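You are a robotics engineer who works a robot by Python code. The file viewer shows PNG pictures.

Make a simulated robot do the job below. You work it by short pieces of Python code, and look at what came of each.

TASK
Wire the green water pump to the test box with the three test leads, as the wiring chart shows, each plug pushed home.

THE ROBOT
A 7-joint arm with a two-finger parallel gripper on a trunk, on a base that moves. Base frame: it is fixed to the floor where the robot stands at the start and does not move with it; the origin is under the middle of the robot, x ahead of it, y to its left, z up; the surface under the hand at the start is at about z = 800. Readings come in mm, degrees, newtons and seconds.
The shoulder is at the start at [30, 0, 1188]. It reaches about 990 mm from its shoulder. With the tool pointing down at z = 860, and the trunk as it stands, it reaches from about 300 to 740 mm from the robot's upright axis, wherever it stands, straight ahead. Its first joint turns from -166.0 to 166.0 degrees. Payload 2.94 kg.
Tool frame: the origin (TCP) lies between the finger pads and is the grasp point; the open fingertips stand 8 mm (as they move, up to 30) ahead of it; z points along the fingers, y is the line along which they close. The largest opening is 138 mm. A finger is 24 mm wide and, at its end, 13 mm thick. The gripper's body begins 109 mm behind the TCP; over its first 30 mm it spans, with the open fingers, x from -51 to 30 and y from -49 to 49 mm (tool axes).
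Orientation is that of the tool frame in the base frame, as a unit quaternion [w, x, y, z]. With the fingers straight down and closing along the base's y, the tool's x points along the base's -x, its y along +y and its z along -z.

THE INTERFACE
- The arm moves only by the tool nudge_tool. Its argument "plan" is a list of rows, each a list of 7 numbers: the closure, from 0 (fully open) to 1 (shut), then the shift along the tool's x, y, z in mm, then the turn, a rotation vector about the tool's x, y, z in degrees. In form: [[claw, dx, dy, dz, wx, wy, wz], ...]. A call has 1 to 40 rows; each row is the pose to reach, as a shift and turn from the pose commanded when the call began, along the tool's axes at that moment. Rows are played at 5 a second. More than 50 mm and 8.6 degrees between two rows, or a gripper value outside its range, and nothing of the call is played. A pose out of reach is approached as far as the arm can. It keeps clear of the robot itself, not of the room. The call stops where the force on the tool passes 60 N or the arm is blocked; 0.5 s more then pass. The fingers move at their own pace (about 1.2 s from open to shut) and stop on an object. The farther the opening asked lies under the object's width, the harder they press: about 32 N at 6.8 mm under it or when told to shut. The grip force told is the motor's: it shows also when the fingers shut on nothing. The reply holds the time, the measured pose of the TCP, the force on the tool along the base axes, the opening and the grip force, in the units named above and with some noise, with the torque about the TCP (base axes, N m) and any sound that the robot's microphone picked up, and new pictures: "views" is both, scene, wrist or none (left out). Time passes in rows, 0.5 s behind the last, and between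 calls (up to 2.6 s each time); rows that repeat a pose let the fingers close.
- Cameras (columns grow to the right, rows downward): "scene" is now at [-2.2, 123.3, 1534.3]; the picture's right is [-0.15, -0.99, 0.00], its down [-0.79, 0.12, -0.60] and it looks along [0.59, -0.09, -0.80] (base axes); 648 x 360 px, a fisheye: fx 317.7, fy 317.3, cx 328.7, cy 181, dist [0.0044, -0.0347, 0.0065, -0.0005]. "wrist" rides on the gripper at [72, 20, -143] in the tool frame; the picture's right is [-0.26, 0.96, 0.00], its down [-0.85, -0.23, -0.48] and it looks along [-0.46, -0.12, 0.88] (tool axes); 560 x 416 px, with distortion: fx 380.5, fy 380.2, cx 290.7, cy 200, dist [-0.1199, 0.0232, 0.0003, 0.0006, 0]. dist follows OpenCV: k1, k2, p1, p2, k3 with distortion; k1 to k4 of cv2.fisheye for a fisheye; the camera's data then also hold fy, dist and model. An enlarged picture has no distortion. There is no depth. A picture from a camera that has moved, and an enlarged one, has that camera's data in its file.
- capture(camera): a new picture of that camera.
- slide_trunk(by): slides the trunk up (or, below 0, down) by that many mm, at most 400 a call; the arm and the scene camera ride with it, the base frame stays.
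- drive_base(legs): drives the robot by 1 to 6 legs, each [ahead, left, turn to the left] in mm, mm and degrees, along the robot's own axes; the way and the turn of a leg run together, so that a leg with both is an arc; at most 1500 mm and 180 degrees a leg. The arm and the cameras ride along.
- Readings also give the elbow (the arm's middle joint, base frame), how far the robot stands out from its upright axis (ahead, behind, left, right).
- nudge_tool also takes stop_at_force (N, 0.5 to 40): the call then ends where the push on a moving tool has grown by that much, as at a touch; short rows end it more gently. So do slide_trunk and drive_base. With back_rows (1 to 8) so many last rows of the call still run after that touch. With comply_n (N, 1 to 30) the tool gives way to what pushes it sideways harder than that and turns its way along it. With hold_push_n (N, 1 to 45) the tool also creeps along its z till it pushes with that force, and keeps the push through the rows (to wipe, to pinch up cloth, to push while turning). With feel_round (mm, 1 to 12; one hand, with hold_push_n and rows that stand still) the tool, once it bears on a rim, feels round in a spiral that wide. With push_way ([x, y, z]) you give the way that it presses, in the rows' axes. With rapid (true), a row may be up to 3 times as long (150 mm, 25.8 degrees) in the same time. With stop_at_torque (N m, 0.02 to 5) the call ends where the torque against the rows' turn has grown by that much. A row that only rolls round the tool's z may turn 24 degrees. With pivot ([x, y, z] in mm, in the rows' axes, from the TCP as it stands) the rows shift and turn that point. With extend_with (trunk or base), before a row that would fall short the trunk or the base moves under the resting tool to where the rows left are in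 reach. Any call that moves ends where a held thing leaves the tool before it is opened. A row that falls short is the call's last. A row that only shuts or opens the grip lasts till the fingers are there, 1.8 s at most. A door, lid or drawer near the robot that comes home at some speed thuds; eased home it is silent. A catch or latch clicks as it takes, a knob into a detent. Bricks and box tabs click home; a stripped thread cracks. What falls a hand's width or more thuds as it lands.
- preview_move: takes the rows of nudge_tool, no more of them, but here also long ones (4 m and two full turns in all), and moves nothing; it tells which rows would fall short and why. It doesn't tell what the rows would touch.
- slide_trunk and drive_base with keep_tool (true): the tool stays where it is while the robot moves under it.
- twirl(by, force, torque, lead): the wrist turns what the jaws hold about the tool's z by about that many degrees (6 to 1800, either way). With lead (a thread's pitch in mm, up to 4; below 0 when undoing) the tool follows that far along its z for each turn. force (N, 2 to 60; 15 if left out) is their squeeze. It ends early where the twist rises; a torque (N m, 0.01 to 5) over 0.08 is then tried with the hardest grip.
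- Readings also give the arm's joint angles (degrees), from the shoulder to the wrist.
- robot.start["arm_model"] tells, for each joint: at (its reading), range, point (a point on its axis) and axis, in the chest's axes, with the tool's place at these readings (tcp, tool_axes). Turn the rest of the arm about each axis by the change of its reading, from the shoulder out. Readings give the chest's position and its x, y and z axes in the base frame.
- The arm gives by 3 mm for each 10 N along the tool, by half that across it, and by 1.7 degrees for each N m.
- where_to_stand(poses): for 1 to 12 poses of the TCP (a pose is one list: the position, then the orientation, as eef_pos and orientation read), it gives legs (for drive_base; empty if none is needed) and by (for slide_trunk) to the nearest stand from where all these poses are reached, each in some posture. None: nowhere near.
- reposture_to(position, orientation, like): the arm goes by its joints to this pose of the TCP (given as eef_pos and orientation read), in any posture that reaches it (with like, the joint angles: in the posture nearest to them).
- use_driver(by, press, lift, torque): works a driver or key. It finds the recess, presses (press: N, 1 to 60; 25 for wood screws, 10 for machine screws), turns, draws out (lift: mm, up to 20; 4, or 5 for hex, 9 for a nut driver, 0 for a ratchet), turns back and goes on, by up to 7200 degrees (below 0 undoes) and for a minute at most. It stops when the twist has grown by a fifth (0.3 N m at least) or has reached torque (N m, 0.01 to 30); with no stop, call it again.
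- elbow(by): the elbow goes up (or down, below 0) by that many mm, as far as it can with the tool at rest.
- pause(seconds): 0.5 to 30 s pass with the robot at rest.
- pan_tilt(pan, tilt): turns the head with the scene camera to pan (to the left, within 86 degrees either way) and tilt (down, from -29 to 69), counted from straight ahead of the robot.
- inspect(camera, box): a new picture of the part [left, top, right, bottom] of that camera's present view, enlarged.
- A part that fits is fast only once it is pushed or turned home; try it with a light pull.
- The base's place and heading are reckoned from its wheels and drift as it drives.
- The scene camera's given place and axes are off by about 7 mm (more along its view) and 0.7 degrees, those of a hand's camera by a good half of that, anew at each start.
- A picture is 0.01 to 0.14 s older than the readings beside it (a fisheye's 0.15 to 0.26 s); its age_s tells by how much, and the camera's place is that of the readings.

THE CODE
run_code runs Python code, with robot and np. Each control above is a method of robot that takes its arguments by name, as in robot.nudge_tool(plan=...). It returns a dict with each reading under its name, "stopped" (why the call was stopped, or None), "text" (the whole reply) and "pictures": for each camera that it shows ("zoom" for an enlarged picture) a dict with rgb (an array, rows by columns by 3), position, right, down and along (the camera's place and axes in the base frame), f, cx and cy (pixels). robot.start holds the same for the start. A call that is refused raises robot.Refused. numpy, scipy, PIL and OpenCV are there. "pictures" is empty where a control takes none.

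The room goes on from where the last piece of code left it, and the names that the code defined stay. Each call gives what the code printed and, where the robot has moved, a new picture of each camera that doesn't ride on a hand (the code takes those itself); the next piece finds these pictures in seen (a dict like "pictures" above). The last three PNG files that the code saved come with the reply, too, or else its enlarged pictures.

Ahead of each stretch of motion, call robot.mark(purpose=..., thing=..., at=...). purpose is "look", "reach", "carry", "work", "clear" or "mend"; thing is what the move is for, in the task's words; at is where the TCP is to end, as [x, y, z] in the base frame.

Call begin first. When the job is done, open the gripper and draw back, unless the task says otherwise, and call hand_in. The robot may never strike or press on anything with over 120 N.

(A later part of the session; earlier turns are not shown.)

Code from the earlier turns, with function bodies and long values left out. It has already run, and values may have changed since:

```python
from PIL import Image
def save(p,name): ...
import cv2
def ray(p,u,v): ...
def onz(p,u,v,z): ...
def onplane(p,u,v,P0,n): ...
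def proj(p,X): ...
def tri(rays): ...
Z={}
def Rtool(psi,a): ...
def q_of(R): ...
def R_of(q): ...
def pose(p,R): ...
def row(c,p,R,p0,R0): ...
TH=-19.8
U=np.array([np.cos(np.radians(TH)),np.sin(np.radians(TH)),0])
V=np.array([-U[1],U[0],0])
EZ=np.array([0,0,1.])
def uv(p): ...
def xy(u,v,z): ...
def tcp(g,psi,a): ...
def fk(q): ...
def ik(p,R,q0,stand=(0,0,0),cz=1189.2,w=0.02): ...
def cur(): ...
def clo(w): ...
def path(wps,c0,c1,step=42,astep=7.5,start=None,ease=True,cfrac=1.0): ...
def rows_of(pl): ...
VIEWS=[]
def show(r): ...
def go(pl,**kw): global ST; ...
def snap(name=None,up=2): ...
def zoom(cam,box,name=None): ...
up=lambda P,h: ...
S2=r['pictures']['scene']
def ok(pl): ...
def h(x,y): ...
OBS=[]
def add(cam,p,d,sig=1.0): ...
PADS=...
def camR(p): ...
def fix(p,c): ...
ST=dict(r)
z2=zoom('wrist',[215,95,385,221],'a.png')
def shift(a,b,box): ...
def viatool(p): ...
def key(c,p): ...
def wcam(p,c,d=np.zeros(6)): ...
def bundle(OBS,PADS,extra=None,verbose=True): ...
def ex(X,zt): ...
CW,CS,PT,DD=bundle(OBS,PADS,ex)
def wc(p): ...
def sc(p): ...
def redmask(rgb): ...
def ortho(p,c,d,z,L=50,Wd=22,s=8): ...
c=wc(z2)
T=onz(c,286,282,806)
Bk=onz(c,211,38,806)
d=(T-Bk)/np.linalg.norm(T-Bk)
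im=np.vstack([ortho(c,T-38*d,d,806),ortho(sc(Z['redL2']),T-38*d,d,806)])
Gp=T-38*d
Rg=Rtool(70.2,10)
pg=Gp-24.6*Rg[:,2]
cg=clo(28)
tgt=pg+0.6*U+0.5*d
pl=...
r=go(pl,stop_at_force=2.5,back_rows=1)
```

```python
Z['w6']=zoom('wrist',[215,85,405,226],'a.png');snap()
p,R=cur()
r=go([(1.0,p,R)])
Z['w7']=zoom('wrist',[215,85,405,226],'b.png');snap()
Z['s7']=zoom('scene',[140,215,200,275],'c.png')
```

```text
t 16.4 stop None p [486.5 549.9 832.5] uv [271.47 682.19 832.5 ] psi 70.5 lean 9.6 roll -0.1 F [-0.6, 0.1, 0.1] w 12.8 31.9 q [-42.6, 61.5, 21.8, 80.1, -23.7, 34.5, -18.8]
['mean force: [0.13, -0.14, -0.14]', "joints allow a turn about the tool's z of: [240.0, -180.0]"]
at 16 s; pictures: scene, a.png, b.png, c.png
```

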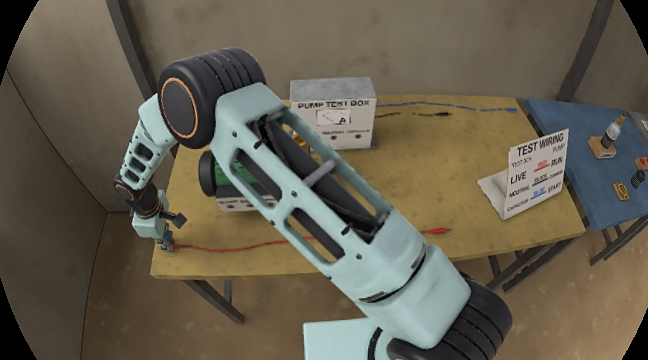

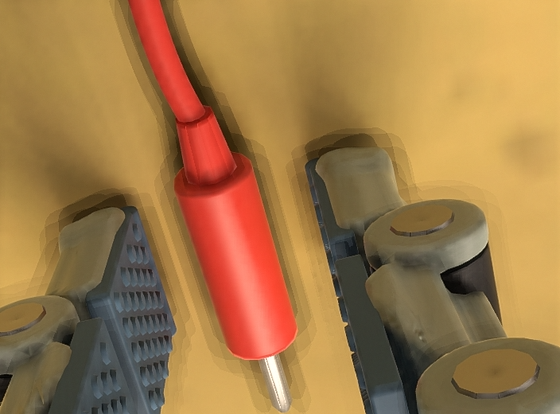

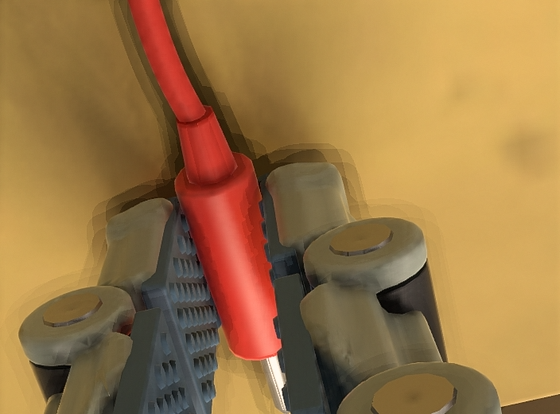

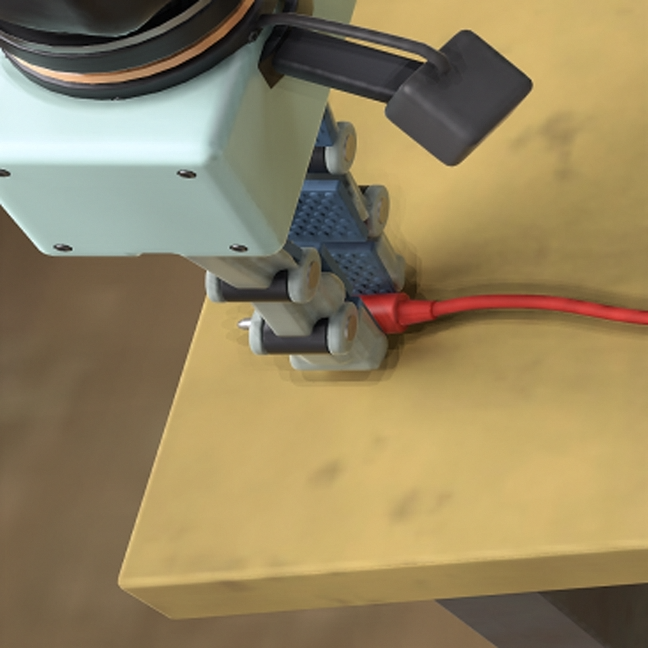

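```python
add('w',Z['w5'],dict(redL=(286,403)),2)
add('w',Z['w6'],dict(redL=(285,413)),3)
PADS+=[('w',Z['w5'],27.8,1,-1,(137,207),2.5),('w',Z['w5'],27.8,-1,-1,(177,330),2.5),('w',Z['w5'],27.8,1,1,(305,164),2.5),('s',Z['s5'],27.8,-1,-1,(360,279),2.5),('s',Z['s5'],27.8,1,-1,(433,280),2.5)]
add('s',Z['pump2'],dict(RUN=(333,317),STA=(192,326)),3)
def ex(X,zt):
    r=[(X[n][2]-X['tFL'][2]-6.5)/.7 for n in('redL','redR','blkL','blueR')]+[(X['tBR'][2]-X['tFL'][2])/1.5]
    r+=[(X[n]-X['teBR'])@U/.7 for n in('COM','teTR','teBL')]+[(X['teBL'][2]-X['teBR'][2])/.5,(X['CAP'][2]-X['NEU'][2])/.3,(zt[138]-8)/1.5]
    r+=[(831.3-zt[27.8]*np.cos(np.radians(10))-2.1-X['tFL'][2])/.7]
    return r
CW,CS,PT,DD=bundle(OBS,PADS,ex)
RUN=onplane(sc(Z['pump2']),333,317,PT['COM'],U);print('RUN',uv(RUN))
Rg0=Rtool(70.3,10);p,R=cur()
Z['w7']['tR']=Rg0
Tw=onz(wcam(Z['w7'],CW),285,413,PT['tFL'][2]+6.5);TIP=Rg0.T@(Tw-p);print('tip',uv(Tw),TIP)
```

```text
w [-0.7  -1.64  2.21  0.17 -0.29 -0.28] [0.65 0.64 1.58 0.21 0.19 0.11]
s [-7.29  2.22  9.2   0.62 -0.35 -0.28] [3.82 3.88 2.16 0.29 0.26 0.14]
hw [11.94  0.52] [27.8, 36.3, 44.9, 93.3, 138] [27.59 27.56 27.55 22.63  7.06] [1.71 1.7  1.75 1.68 1.49]
CAP [572.13 150.11 860.91] [2.04 1.59 2.45]
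COM [353.21 398.54 862.43] [1.84 0.67 2.92]
NEU [571.93 222.22 860.92] [2.12 1.35 2.45]
blkL [711.97 567.6  807.96] [3.89 1.72 1.92]
blueR [ 753.76 -550.19  807.94] [3.52 5.03 1.92]
boltB [659.49  94.56 807.66] [6.3  2.2  7.13]
boltF [581.69  94.62 812.25] [3.38 1.88 4.25]
chA [ 425.22 -204.39  804.62] [2.28 3.32 5.77]
chB [ 279.55 -240.55  807.91] [1.89 2.87 5.29]
redL [270.73 722.26 807.87] [0.68 0.92 1.89]
redR [271.62 -67.49 807.88] [1.54 1.37 1.89]
tBR [ 842.96 -573.63  801.51] [4.19 5.92 2.32]
tFL [190.6  738.1  801.49] [0.79 1.03 1.79]
teBL [352.75 531.28 839.52] [2.03 1.13 2.79]
teBR [353.2  369.35 839.63] [1.64 0.74 2.78]
teTR [353.2  369.38 901.35] [1.76 0.68 2.65]
topBR [ 668.88  109.74 1005.08] [3.59 1.66 3.  ]
topFR [ 571.97  109.62 1004.77] [2.74 1.34 2.75]
rms 0.5161683152047173 [('w', 44.9, [-1.8, 0.7])]
RUN [353.21 450.85 861.66]
tip [271.64 722.68 807.99] [-35.63  -0.24  31.17]
at 16 s; pictures: none, as the robot has not moved
```

```python
Ri=Rtool(TH,10);RUN[2]=862
def at_tip(Tp,R): return np.array(Tp)-R@TIP
pre=at_tip(RUN-22*U,Ri);print(uv(pre))
robot.mark(purpose='carry',thing='red test lead, plug to pump socket RUN',at=[float(v) for v in pre])
p,R=cur()
pl=path([(p+xy(0,-12,45),Rtool(68,10)),(xy(276,570,925),Rtool(28,10)),(pre+xy(-10,12,12),Rtool(TH+4,10)),(pre,Ri)],1,1,step=32,astep=7)
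if ok(pl):
    go(pl);snap('a.png');Z['w8']=zoom('wrist',[150,85,450,308],'b.png');Z['s8']=zoom('scene',[207,160,297,250],'c.png')
```

```text
[290.71 451.09 886.51]
t 20.1 stop None p [423.4 325.  884.9] uv [288.28 449.21 884.9 ] psi -20.1 lean 9.9 roll 0.5 F [-0.3, -0.1, -0.8] w 12.8 32.2 q [-54.4, 36.8, -10.4, 119.5, -3.0, 17.0, 49.8]
["joints allow a turn about the tool's z of: [180.0, -280.0]"]
at 20 s; pictures: scene, a.png, b.png, c.png
```

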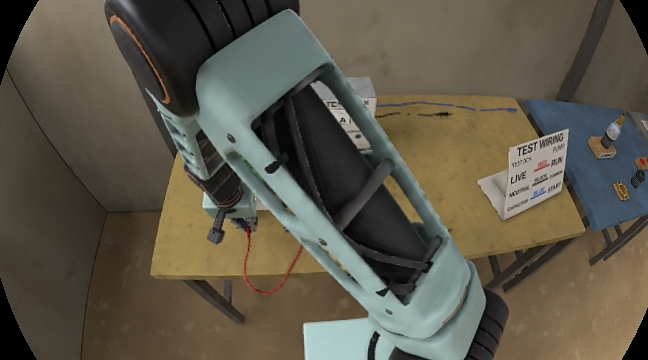

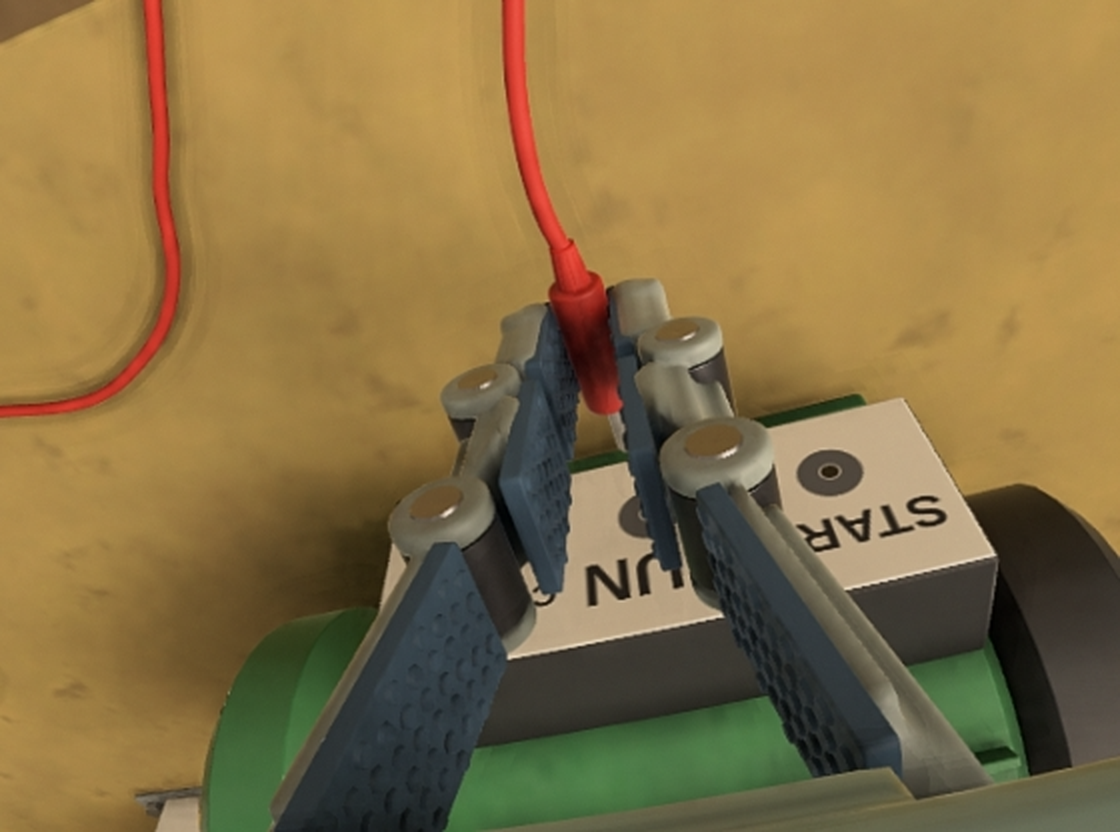

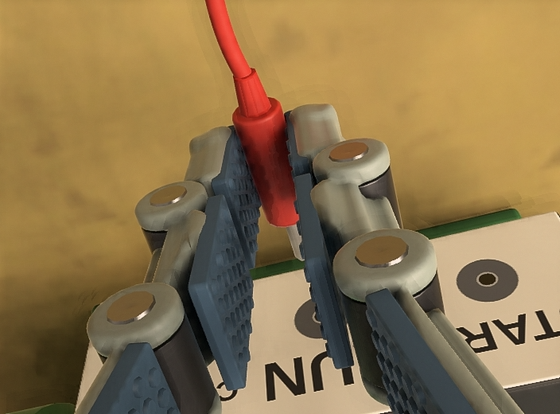

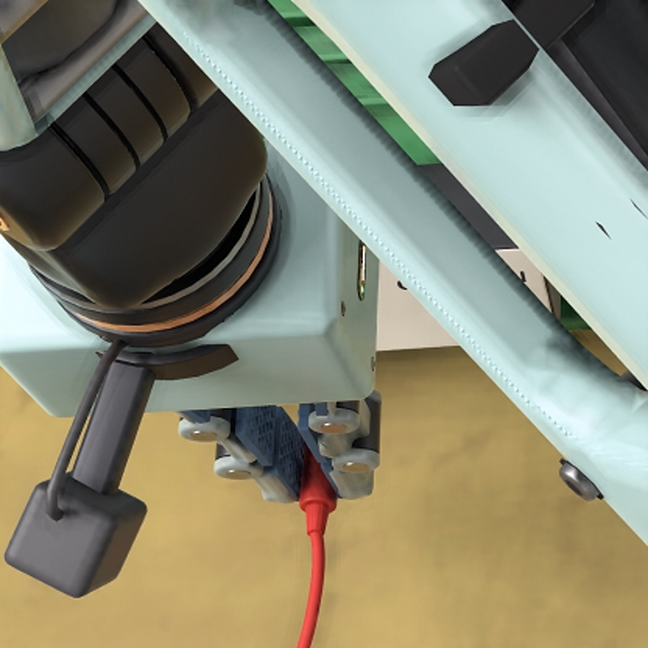

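```python
Z['w8a']=zoom('wrist',[370,185,520,296],'a.png');Z['w8b']=zoom('wrist',[240,195,380,335],'b.png');Z['w8c']=zoom('wrist',[215,85,405,226],'c.png')
print(shift(Z['w7']['rgb'],Z['w8c']['rgb'],(175,105,265,215)),shift(Z['w7']['rgb'],Z['w8c']['rgb'],(305,215,430,300)))
```

```text
(np.float32(27.991669), np.float32(115.93707), 0.4388948678970337) (np.float32(-0.41687012), np.float32(-0.18560791), 0.7612444758415222)
at 20 s; pictures: a.png, b.png, c.png
```

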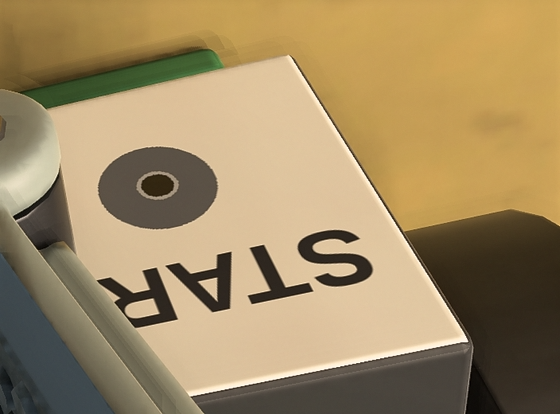

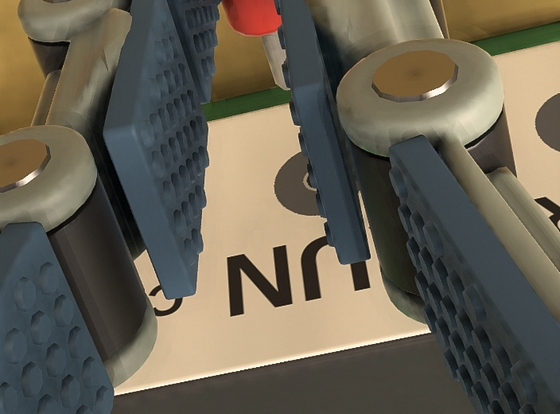

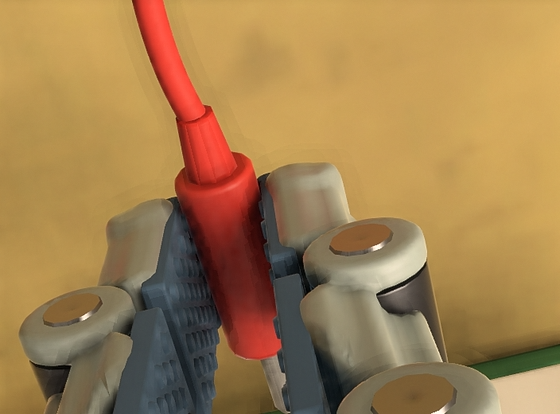

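```python
add('w',Z['w8a'],dict(STA=(157.5,185.5),teBL=(290,55),teTL=(468,342)),1.5)
add('w',Z['w8b'],dict(RUN=(325,177)),5)
add('s',Z['pump2'],dict(teTL=(82,270)),3)
ex0=ex
def ex(X,zt):
    r=ex0(X,zt)
    r+=[(X[n]-X['teBL'])@U/.4 for n in('STA','teTL')]+[(X['STA'][2]-X['COM'][2])/.2,(X['teTL'][2]-X['teTR'][2])/.4]+list((X['RUN']-(X['STA']+X['COM'])/2)/.2)
    return r
CW,CS,PT,DD=bundle(OBS,PADS,ex)
def face(p,c,L=70,H=30,s=6,marks=(),n=None):
    n=U if n is None else n;vv=np.cross(EZ,n)
    a,b=np.meshgrid(np.arange(-L,L,1/s),np.arange(-H,H,1/s))
    y=(np.array(c)-a[...,None]*vv-b[...,None]*EZ-p['position'])@camR(p);xx,yy=y[...,0]/y[...,2],y[...,1]/y[...,2]
    if p.get('model')=='radial':
        k=p['dist'];r2=xx**2+yy**2;g=1+k[0]*r2+k[1]*r2**2;xx,yy=xx*g+2*k[2]*xx*yy+k[3]*(r2+2*xx**2),yy*g+k[2]*(r2+2*yy**2)+2*k[3]*xx*yy
    im=np.ascontiguousarray(cv2.remap(p['rgb'],(p['cx']+p['f']*xx).astype(np.float32),(p['cy']+p.get('fy',p['f'])*yy).astype(np.float32),cv2.INTER_CUBIC))
    for m,col in marks:
        e=np.array(m)-c;q=(int(round((L-e@vv)*s*16)),int(round((H-e[2])*s*16)))
        for rad in (2,8.5): cv2.circle(im,q,int(rad*s*16),col,1,cv2.LINE_AA,4)
    return im
c=wc(Z['w8b']);p,R=cur()
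Z['w7']['tR']=Rg0;TIP=Rg0.T@(onz(wcam(Z['w7'],CW),285,413,PT['tFL'][2]+6.5)-Z['w7']['tp'])
Tn=c['tp']+c['tR']@TIP;print('TIP',TIP,'tip',uv(Tn),'RUN',uv(PT['RUN']),DD[key('w',c if False else Z['w8b'])])
Image.fromarray(np.vstack([face(wc(Z['w8']),PT['RUN'],marks=[(PT[k],(0,255,0)) for k in('RUN','STA','COM')]+[(Tn,(255,0,0))]),face(c,PT['RUN'],L=35,H=15,s=12,marks=[(PT['RUN'],(0,255,0)),(Tn,(255,0,0))])])).save('a.png')
```

```text
w [ 1.4  -1.32 -8.66 -0.13 -0.19 -0.61] [0.84 0.74 5.32 0.24 0.22 0.17]
s [ 2.3   2.95  5.95  1.12 -0.97 -0.31] [4.44 3.87 3.92 0.32 0.29 0.15]
hw [12.16  1.02] [27.8, 36.3, 44.9, 93.3, 138] [18.71 19.12 19.06 13.57 -2.4 ] [5.55 5.53 5.56 5.51 5.42]
CAP [563.84 152.74 879.91] [2.8  1.97 6.44]
COM [ 188.79  346.49 1120.84] [36.86  1.86 53.52]
NEU [563.26 223.75 879.93] [3.   1.69 6.44]
RUN [ 224.13  399.88 1065.1 ] [15.96  1.53 23.29]
STA [ 259.41  452.99 1009.82] [7.7  1.72 8.36]
blkL [719.13 571.38 817.42] [5.14 1.93 5.55]
blueR [ 760.47 -546.28  817.24] [4.72 5.95 5.55]
boltB [657.87  99.7  819.5 ] [6.68 2.67 9.09]
boltF [577.38  97.92 827.86] [3.83 2.26 7.26]
chA [ 426.48 -202.22  814.91] [2.62 3.5  7.87]
chB [ 280.93 -239.99  817.7 ] [2.22 3.06 7.52]
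redL [270.58 720.43 817.24] [0.76 1.4  5.55]
redR [271.65 -66.48 817.34] [1.75 1.59 5.53]
tBR [ 850.58 -569.09  810.77] [5.53 6.92 5.71]
tFL [190.23 735.49 810.8 ] [0.84 1.55 5.5 ]
teBL [276.74 478.8  975.17] [5.64 2.63 7.55]
teBR [276.49 358.07 974.71] [4.65 1.47 7.56]
teTL [ 276.89  478.63 1021.84] [5.64 2.67 6.06]
teTR [ 265.78  356.88 1021.49] [4.74 1.48 6.08]
topBR [ 661.35  112.86 1020.8 ] [4.08 2.17 6.2 ]
topFR [ 566.05  111.99 1019.58] [3.11 1.7  5.98]
rms 15.477388023361764 [('w', 'teBR', [128.5, -68.1]), ('w', 'teBL', [72.6, 18.3]), ('s', 'COM', [6.5, -0.8]), ('s', 'teBR', [-8.2, -2.1]), ('s', 'teTR', [-7.6, 9.4]), ('s', 'teBL', [4.3, -3.9]), ('s', 'RUN', [-2.9, 1.4]), ('s', 'STA', [0.1, 2.2]), ('w', 'teBL', [-0.8, -3.3]), ('w', 'RUN', [-64.5, 64.1]), ('s', 'teTL', [6.2, -1.5]), ('w', 36.3, [-2.0, -0.4]), ('w', 36.3, [-2.0, -0.3]), ('w', 138, [2.0, -0.9]), ('w', 138, [-0.8, 2.9]), ('w', 138, [-0.8, 2.1]), ('w', 27.8, [-1.9, -0.3])]
TIP [-35.69   0.07  21.72] tip [296.49 413.16 951.43] RUN [ 224.13  399.88 1065.1 ] [-41.09 -23.74  81.93  -0.03   0.25  -0.28]
at 20 s; pictures: a.png
```

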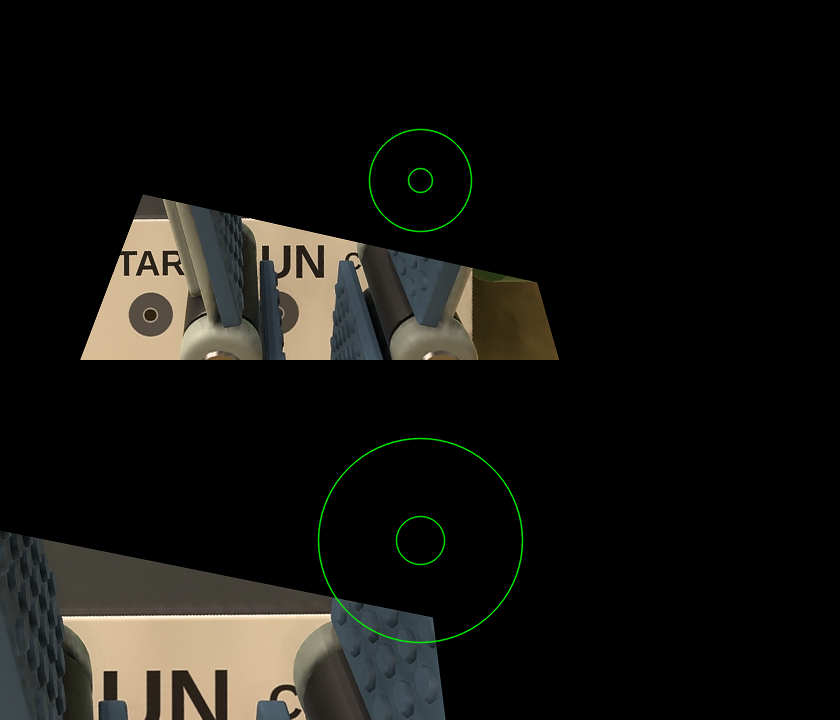

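```python
INIT={k:xy(*v) for k,v in dict(COM=(353,398.5,862),RUN=(353,451,862),STA=(353,503,862),teBL=(353,531,839.5),teBR=(353,369,839.5),teTR=(353,369,901),teTL=(353,531,901),CAP=(572,150,861),NEU=(572,222,861),LIV=(572,294,861)).items()}
_tri=tri
def bundle2(OBS,PADS,extra,verbose=True):
    global tri
    names=sorted({o[2] for o in OBS if sum(a[2]==o[2] for a in OBS)>1});it=iter(names)
    def t(rays):
        n=next(it);return (INIT[n],0) if n in INIT else _tri(rays)
    tri=t
    try: return bundle(OBS,PADS,extra,verbose)
    finally: tri=_tri
CW,CS,PT,DD=bundle2(OBS,PADS,ex)
c=wc(Z['w8b']);p,R=cur()
TIP=Rg0.T@(onz(wcam(Z['w7'],CW),285,413,PT['tFL'][2]+6.5)-Z['w7']['tp'])
Tn=c['tp']+c['tR']@TIP;print('TIP',TIP,'tip',uv(Tn),'RUN',uv(PT['RUN']),DD[key('w',Z['w8b'])])
Image.fromarray(np.vstack([face(wc(Z['w8']),PT['RUN'],marks=[(PT[k],(0,255,0)) for k in('RUN','STA','COM')]+[(Tn,(255,0,0))]),face(c,PT['RUN'],L=35,H=15,s=12,marks=[(PT['RUN'],(0,255,0)),(Tn,(255,0,0))])])).save('a.png')
```

```text
w [-0.66 -1.39  2.01  0.16 -0.36 -0.28] [0.63 0.62 1.52 0.2  0.18 0.11]
s [-6.9   2.6   8.83  0.64 -0.36 -0.27] [3.6  3.78 2.14 0.28 0.25 0.14]
hw [11.94  0.56] [27.8, 36.3, 44.9, 93.3, 138] [27.65 27.58 27.56 22.6   6.98] [1.7  1.71 1.75 1.68 1.48]
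CAP [572.19 149.48 860.86] [1.84 1.48 2.24]
COM [353.94 398.71 861.01] [1.31 0.64 1.98]
NEU [572.   221.69 860.87] [1.89 1.26 2.24]
RUN [353.67 450.54 861.  ] [1.33 0.53 1.98]
STA [353.42 502.3  861.01] [1.42 0.54 1.98]
blkL [712.11 567.15 807.9 ] [3.7  1.68 1.91]
blueR [ 754.04 -552.05  807.89] [3.4  4.81 1.91]
boltB [659.76  93.79 807.36] [6.23 2.08 7.1 ]
boltF [582.03  93.97 811.79] [3.26 1.77 4.16]
chA [ 424.99 -205.04  804.91] [2.18 3.29 5.77]
chB [ 279.25 -241.05  808.28] [1.78 2.85 5.29]
redL [270.76 722.28 807.83] [0.67 0.92 1.88]
redR [271.47 -67.98 807.82] [1.43 1.32 1.88]
tBR [ 843.35 -575.6   801.5 ] [4.06 5.7  2.31]
tFL [190.6  738.1  801.44] [0.78 1.02 1.77]
teBL [353.42 531.62 838.29] [1.46 0.58 2.09]
teBR [353.78 369.29 838.43] [1.24 0.72 2.1 ]
teTL [353.48 531.31 900.62] [1.54 0.57 1.81]
teTR [353.69 369.31 900.59] [1.23 0.65 1.85]
topBR [ 668.97  109.16 1005.02] [3.47 1.56 2.91]
topFR [ 572.    109.11 1004.75] [2.62 1.25 2.65]
rms 0.5131926922293313 [('w', 44.9, [-1.8, 0.7])]
TIP [-35.71  -0.27  31.24] tip [328.91 449.14 860.52] RUN [353.67 450.54 861.  ] [ 0.11  0.14  0.22 -0.02 -0.02 -0.01]
at 20 s; pictures: a.png
```

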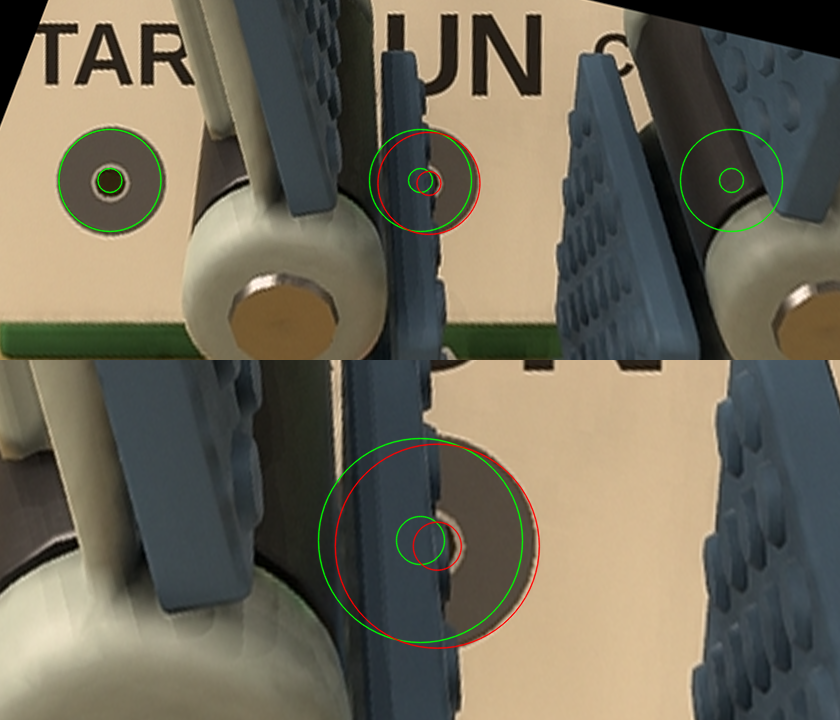

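```python
SOCK=PT['RUN']-0.6*V-0.1*EZ
Ri=Rtool(-19.6,10)
robot.mark(purpose='carry',thing='red test lead, plug to pump socket RUN',at=[float(v) for v in at_tip(SOCK-2.5*U,Ri)])
pl=path([(at_tip(SOCK-2.5*U,Ri)-DD[key('w',Z['w8b'])][:3],Ri)],1,1,step=7)
go(pl)
Z['w9']=zoom('wrist',[260,170,450,311],'a.png')
c=wcam(Z['w9'],CW);Tn=c['tp']+c['tR']@TIP;print(uv(Tn))
Image.fromarray(face(c,SOCK+25*V,L=40,H=20,s=11,marks=[(SOCK,(0,255,0)),(PT['STA'],(0,255,0)),(Tn,(255,0,0))])).save('b.png')
```

```text
t 21.7 stop None p [444.5 318.8 885.7] uv [310.23 450.52 885.7 ] psi -19.9 lean 10.1 roll -0.2 F [0.0, -0.1, -0.7] w 12.8 32.1 q [-52.0, 38.1, -9.9, 115.9, -3.2, 19.4, 47.9]
["joints allow a turn about the tool's z of: [180.0, -270.0]"]
[350.85 450.08 861.18]
at 22 s; pictures: scene, a.png, b.png
```

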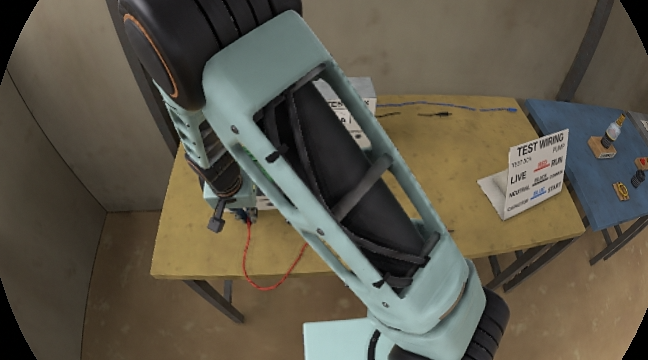

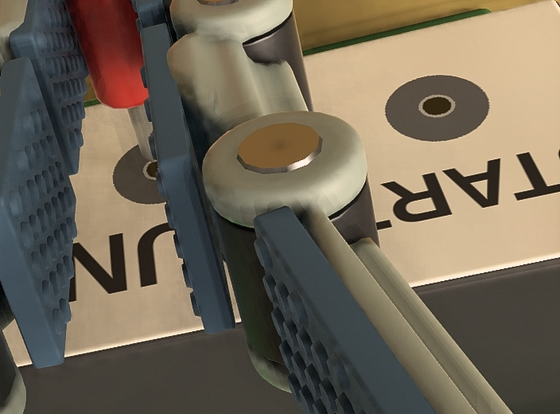

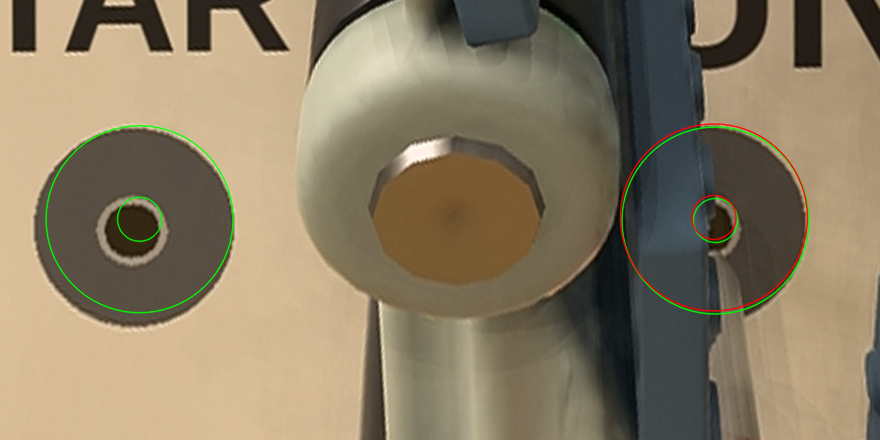

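```python
p,R=cur();A_=np.array([np.cos(np.radians(-19.7)),np.sin(np.radians(-19.7)),0])
p1=p+0.4*V-0.6*EZ
robot.mark(purpose='work',thing='red plug into pump socket RUN',at=[float(v) for v in p1+21*A_])
pl=[(1,p1+s*A_,R) for s in np.arange(1,23.1,2)]
r=go(pl,stop_at_force=9);print(r['ft_torque'])
Z['w10']=zoom('wrist',[215,85,405,226],'a.png');Z['w10b']=zoom('wrist',[260,130,450,271],'b.png')
```

```text
t 24.6 stop stopped in row 12: the force on the tool changed by as much as was asked; the commanded pose now lies on the row's line, as far along as the tool got p [460.2 313.6 885.1] uv [326.77 450.95 885.1 ] psi -19.8 lean 9.9 roll -0.2 F [-1.0, 0.7, 2.1] w 12.8 31.2 q [-49.9, 39.3, -9.3, 113.2, -3.2, 20.9, 46.4]
["joints allow a turn about the tool's z of: [180.0, -270.0]", "stopped in row 12: the force on the tool changed by as much as was asked; the commanded pose now lies on the row's line, as far along as the tool got"]
[-0.02, -0.06, -0.04]
at 25 s; pictures: scene, a.png, b.png
```

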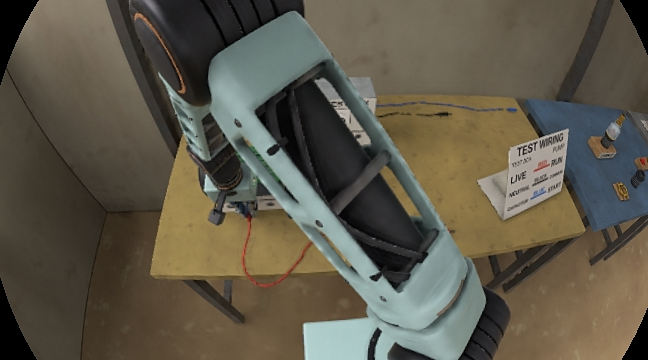

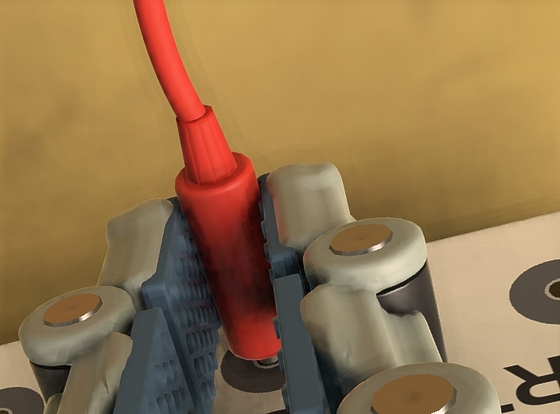

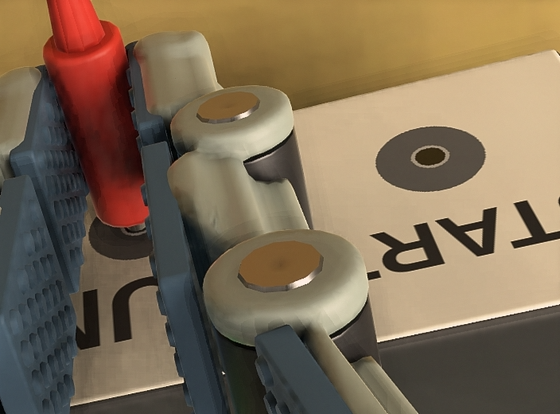

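```python
p,R=cur()
pl=[(1,p+s*A_,R) for s in np.arange(1.5,12.1,1.5)]
r=go(pl,stop_at_force=24);print(r['ft_torque'])
Z['w11']=zoom('wrist',[215,85,405,226],'a.png');Z['w11b']=zoom('wrist',[260,160,350,227],'b.png')
```

```text
t 26.4 stop None p [465.3 310.6 886. ] uv [332.58 449.85 886.  ] psi -19.8 lean 9.6 roll -0.1 F [-13.0, 4.3, 4.5] w 12.8 32.2 q [-48.5, 39.7, -8.5, 112.2, -3.0, 21.5, 45.4]
["joints allow a turn about the tool's z of: [180.0, -270.0]", 'heard: snap']
[0.03, 0.2, -0.03]
at 26 s; pictures: scene, a.png, b.png
```

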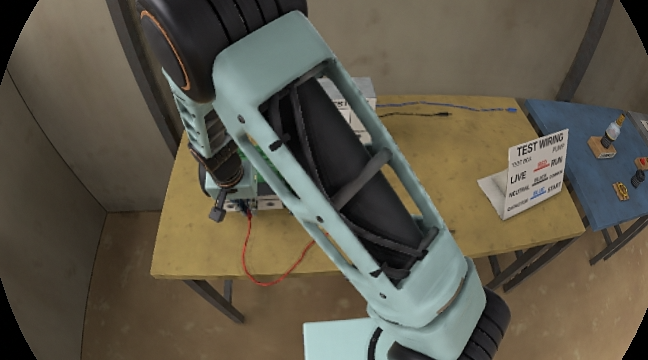

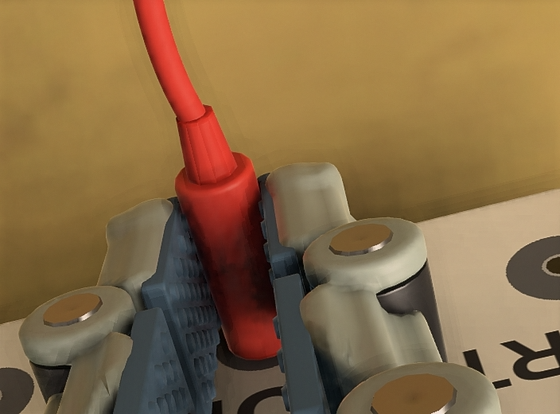

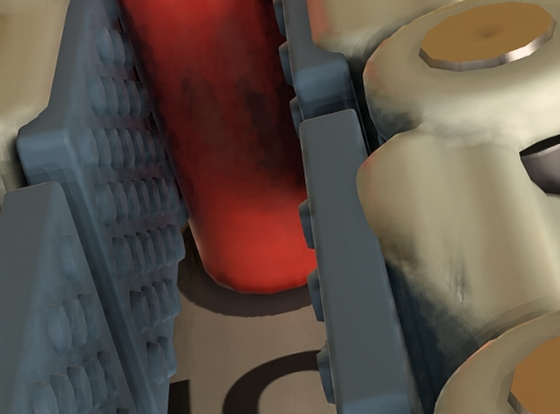

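```python
p,R=cur()
robot.mark(purpose='work',thing='light pull on the red plug in RUN',at=[float(v) for v in p-0.8*A_])
r=go([(1,p-s*A_,R) for s in (3,6,8,8,8)]);print(np.array(r['wrist_force'])@A_)
Z['w12b']=zoom('wrist',[260,160,350,227],'b.png')
```

```text
t 27.5 stop None p [464.9 310.7 885.6] uv [332.17 449.81 885.6 ] psi -19.9 lean 10.4 roll -0.0 F [2.8, -1.8, 1.6] w 12.8 32.1 q [-49.6, 39.4, -9.4, 113.2, -3.3, 20.2, 46.2]
['mean force: [1.3, -1.19, 1.99]', "joints allow a turn about the tool's z of: [180.0, -270.0]"]
3.2428889906352536
at 28 s; pictures: scene, b.png
```

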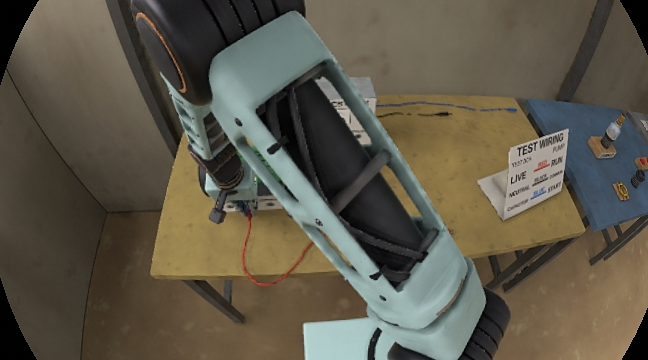

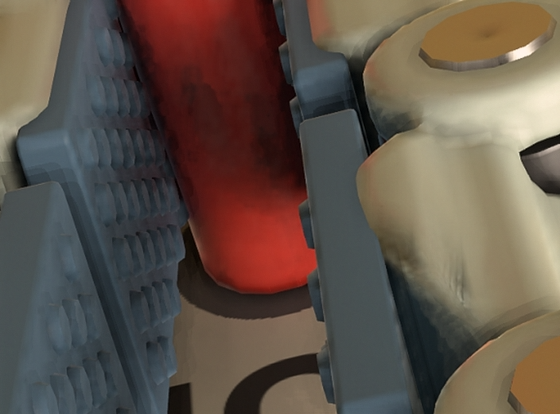

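```python
HOME_red=cur()
rs=[ray(sc(Z['box2']),118,472),ray(wc(VIEWS[2]),*h(1098,406)),ray(wc(VIEWS[3]),*h(266,700))]
X,e=tri(rs);print(uv(X),e)
print('rim',uv(onz(sc(Z['box2']),67,474,X[2])),uv(onz(sc(Z['box2']),169,470,X[2])),uv(onz(sc(Z['box2']),118,438,X[2])))
for n,(a,b) in dict(inlet_end=((258,600),h(198,462))).items(): print(n,uv(tri([ray(sc(Z['box2']),*a),ray(wc(VIEWS[3]),*b)])[0]))
print('volute on the axis plane',[uv(onplane(sc(S2),*q,X,U)) for q in ((291,160),(312,160),(323,165))])
print('volute front',uv(onz(wc(VIEWS[3]),*h(330,322),865)),uv(onz(wc(VIEWS[2]),*h(1000,210),865)))
print('LIVE',uv(onplane(sc(Z['box2']),177,470,PT['NEU'],U)))
print('redR',uv(onz(sc(Z['redR2']),429,309,807.9)),uv(onz(sc(Z['redR2']),243,321,807.9)))
```

```text
[441.35 313.41 991.04] [3.503569033375648, 0.7018583481577427, 3.365354666873875]
rim [445.62 335.96 991.04] [444.73 295.44 991.04] [464.2  315.36 991.04]
inlet_end [458.33 257.05 882.43]
volute on the axis plane [array([441.35, 341.91, 922.75]), array([441.35, 289.44, 917.78]), array([441.35, 262.13, 895.46])]
volute front [377.18 304.91 865.  ] [381.36 312.41 865.  ]
LIVE [572.   294.12 860.71]
redR [269.89 -68.24 807.9 ] [270.18  -5.94 807.9 ]
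at 28 s; pictures: none, as the robot has not moved
```

```python
p,R=cur()
ZT=27.65;TZ=801.45
def grasp_pose(tip,psi,a,back=38,gap=1.0):
    R=Rtool(psi,a);ar=np.radians(a);d=np.array([np.cos(np.radians(psi)),np.sin(np.radians(psi)),0])
    z=TZ+gap+ZT*np.cos(ar)+12*np.sin(ar)
    G=np.array(tip)-back*d;G[2]=TZ+6.5
    return G-R[:,2]*(z-G[2])/np.cos(ar),R
TR=xy(271,-68,807.9);gR=grasp_pose(TR,-109.8,20,back=35);print(uv(gR[0]))
robot.mark(purpose='clear',thing='red plug in pump socket RUN',at=[float(v) for v in p+xy(-12,0,55)])
w1=(p+xy(-14,-2,55),R)
pl=[(clo(32),p+1.5*A_,R)]+path([w1,(xy(300,330,975),Rtool(-42,12)),(xy(280,120,945),Rtool(-88,18)),(gR[0]+xy(0,22,62),gR[1])],clo(32),clo(32),start=(p+1.5*A_,R))
print(len(pl),ok(pl),ok(pl+[(clo(32),*gR)]))
```

```text
[271.   -24.05 832.54]
17 True True
at 28 s; pictures: scene
```

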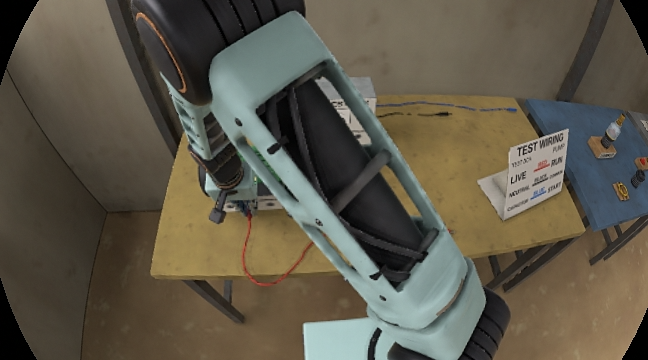

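```python
pl=[(clo(32),p,R)]+path([w1],clo(32),clo(32),step=30)[:-1]
pl=[(clo(32),p,R)]+path([w1,(xy(300,330,975),Rtool(-42,12)),(xy(280,120,945),Rtool(-88,18)),(gR[0]+xy(0,22,62),gR[1])],clo(32),clo(32),step=38)
k=4
if ok(pl):
    go(pl)
    robot.mark(purpose='reach',thing='red test lead, right plug',at=[float(v) for v in gR[0]])
    snap('a.png');Z['w13']=zoom('wrist',[205,60,415,216],'b.png');Z['s13']=zoom('scene',[207,170,297,260],'c.png')
```

```text
t 32.0 stop None p [256.  -94.2 894.2] uv [272.77  -1.91 894.2 ] psi -109.8 lean 20.1 roll -0.2 F [-0.5, -0.4, 0.4] w 31.8 0.0 q [-22.9, 36.5, -36.6, 136.2, 4.0, 10.7, 78.8]
["joints allow a turn about the tool's z of: [160.0, -320.0]"]
at 32 s; pictures: scene, a.png, b.png, c.png
```

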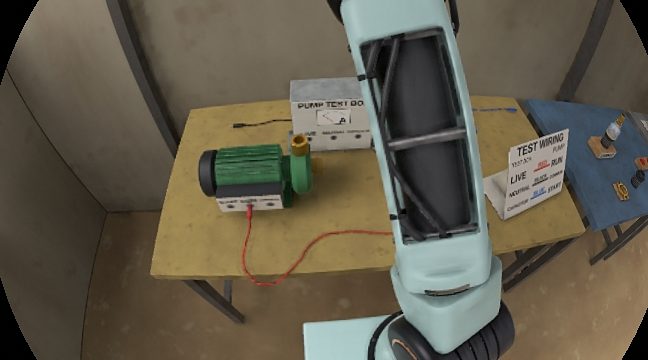

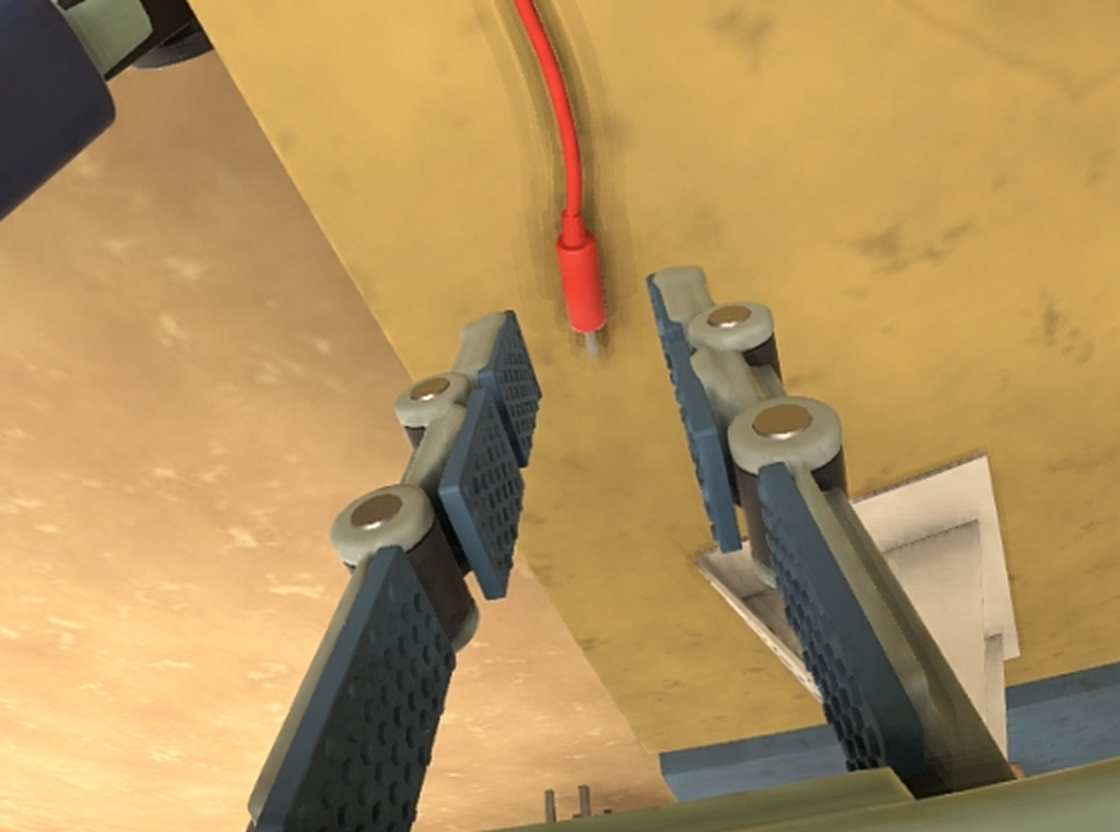

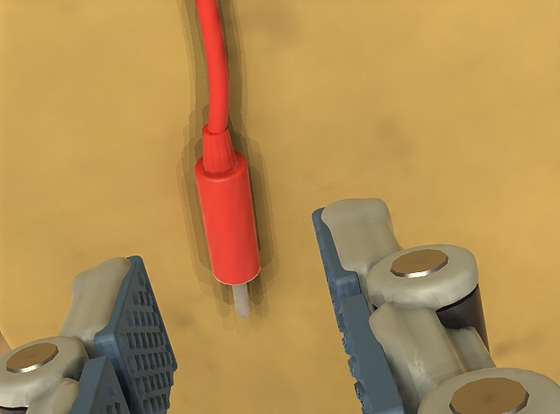

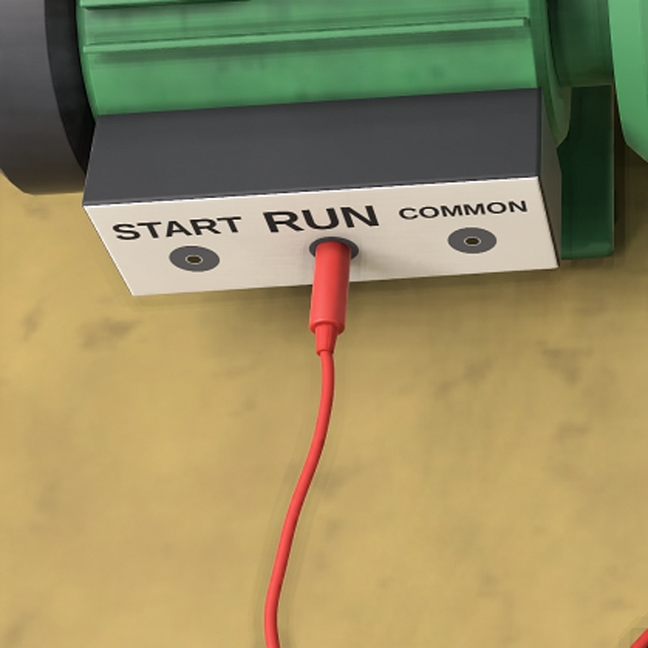

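```python
def plug(zp,tip,rear,name='a.png',back=35):
    c=wcam(zp,CW);T=onz(c,*tip,TZ+6.5);Bk=onz(c,*rear,TZ+6.5);d=(T-Bk)/np.linalg.norm(T-Bk);psi=np.degrees(np.arctan2(d[1],d[0]))
    print('tip',uv(T),'len',np.linalg.norm(T-Bk),'psi',psi)
    Image.fromarray(ortho(c,T-back*d,d,TZ+6.5)).save(name);return T,psi
TR,psi=plug(Z['w13'],(244,319),(216,130))
```

```text
tip [262.52 -78.2  807.95] len 62.6037615099488 psi -117.55821408377179
at 32 s; pictures: a.png
```

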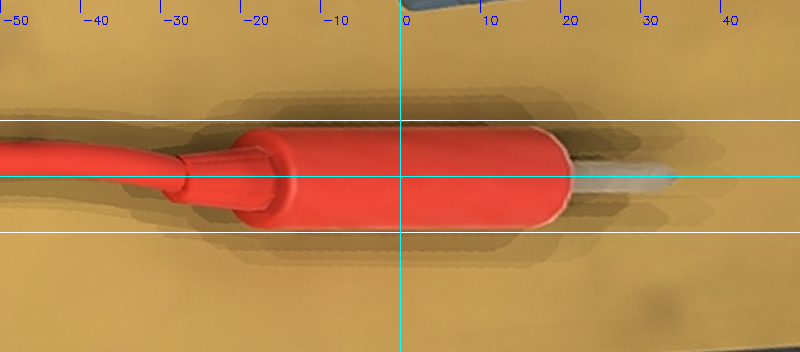

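```python
def descend(g,w=27):
    cg=clo(w);c0=clo(ST['gripper_width'])
    pl=path([(g[0]+[0,0,28],g[1]),(g[0]+[0,0,5],g[1])],c0,cg,step=25)
    if not ok(pl+[(cg,*g)]): return
    go(pl)
    p,R=cur();dz=p[2]-g[0][2]
    r=go([(cg,g[0]+[0,0,dz*f],g[1]) for f in(.6,.3,.1,0)],stop_at_force=3)
    return r
gR=grasp_pose(TR,psi,20,back=36,gap=0.8);print(uv(gR[0]))
robot.mark(purpose='reach',thing='red test lead, right plug',at=[float(v) for v in gR[0]])
descend(gR)
Z['w14']=zoom('wrist',[215,100,405,241],'b.png');snap()
d=Rtool(psi,90)[:,2];Image.fromarray(ortho(wcam(Z['w14'],CW),TR-36*d,d,TZ+6.5)).save('a.png')
```

```text
[268.58 -33.74 832.34]
t 33.4 stop None p [ 240.7 -122.7  836.8] uv [268.03 -33.91 836.8 ] psi -117.5 lean 20.0 roll 0.1 F [0.1, -0.6, -0.1] w 27.0 0.2 q [-11.3, 46.5, -29.3, 131.5, 8.9, 5.2, 79.5]
["joints allow a turn about the tool's z of: [150.0, -330.0]"]
t 34.4 stop None p [ 242.1 -120.9  833.1] uv [268.74 -31.74 833.1 ] psi -117.4 lean 19.9 roll -0.3 F [-0.1, 0.8, -0.6] w 27.0 0.1 q [-11.4, 47.1, -29.1, 131.0, 9.1, 5.6, 79.6]
["joints allow a turn about the tool's z of: [150.0, -330.0]"]
at 34 s; pictures: scene, b.png, a.png
```

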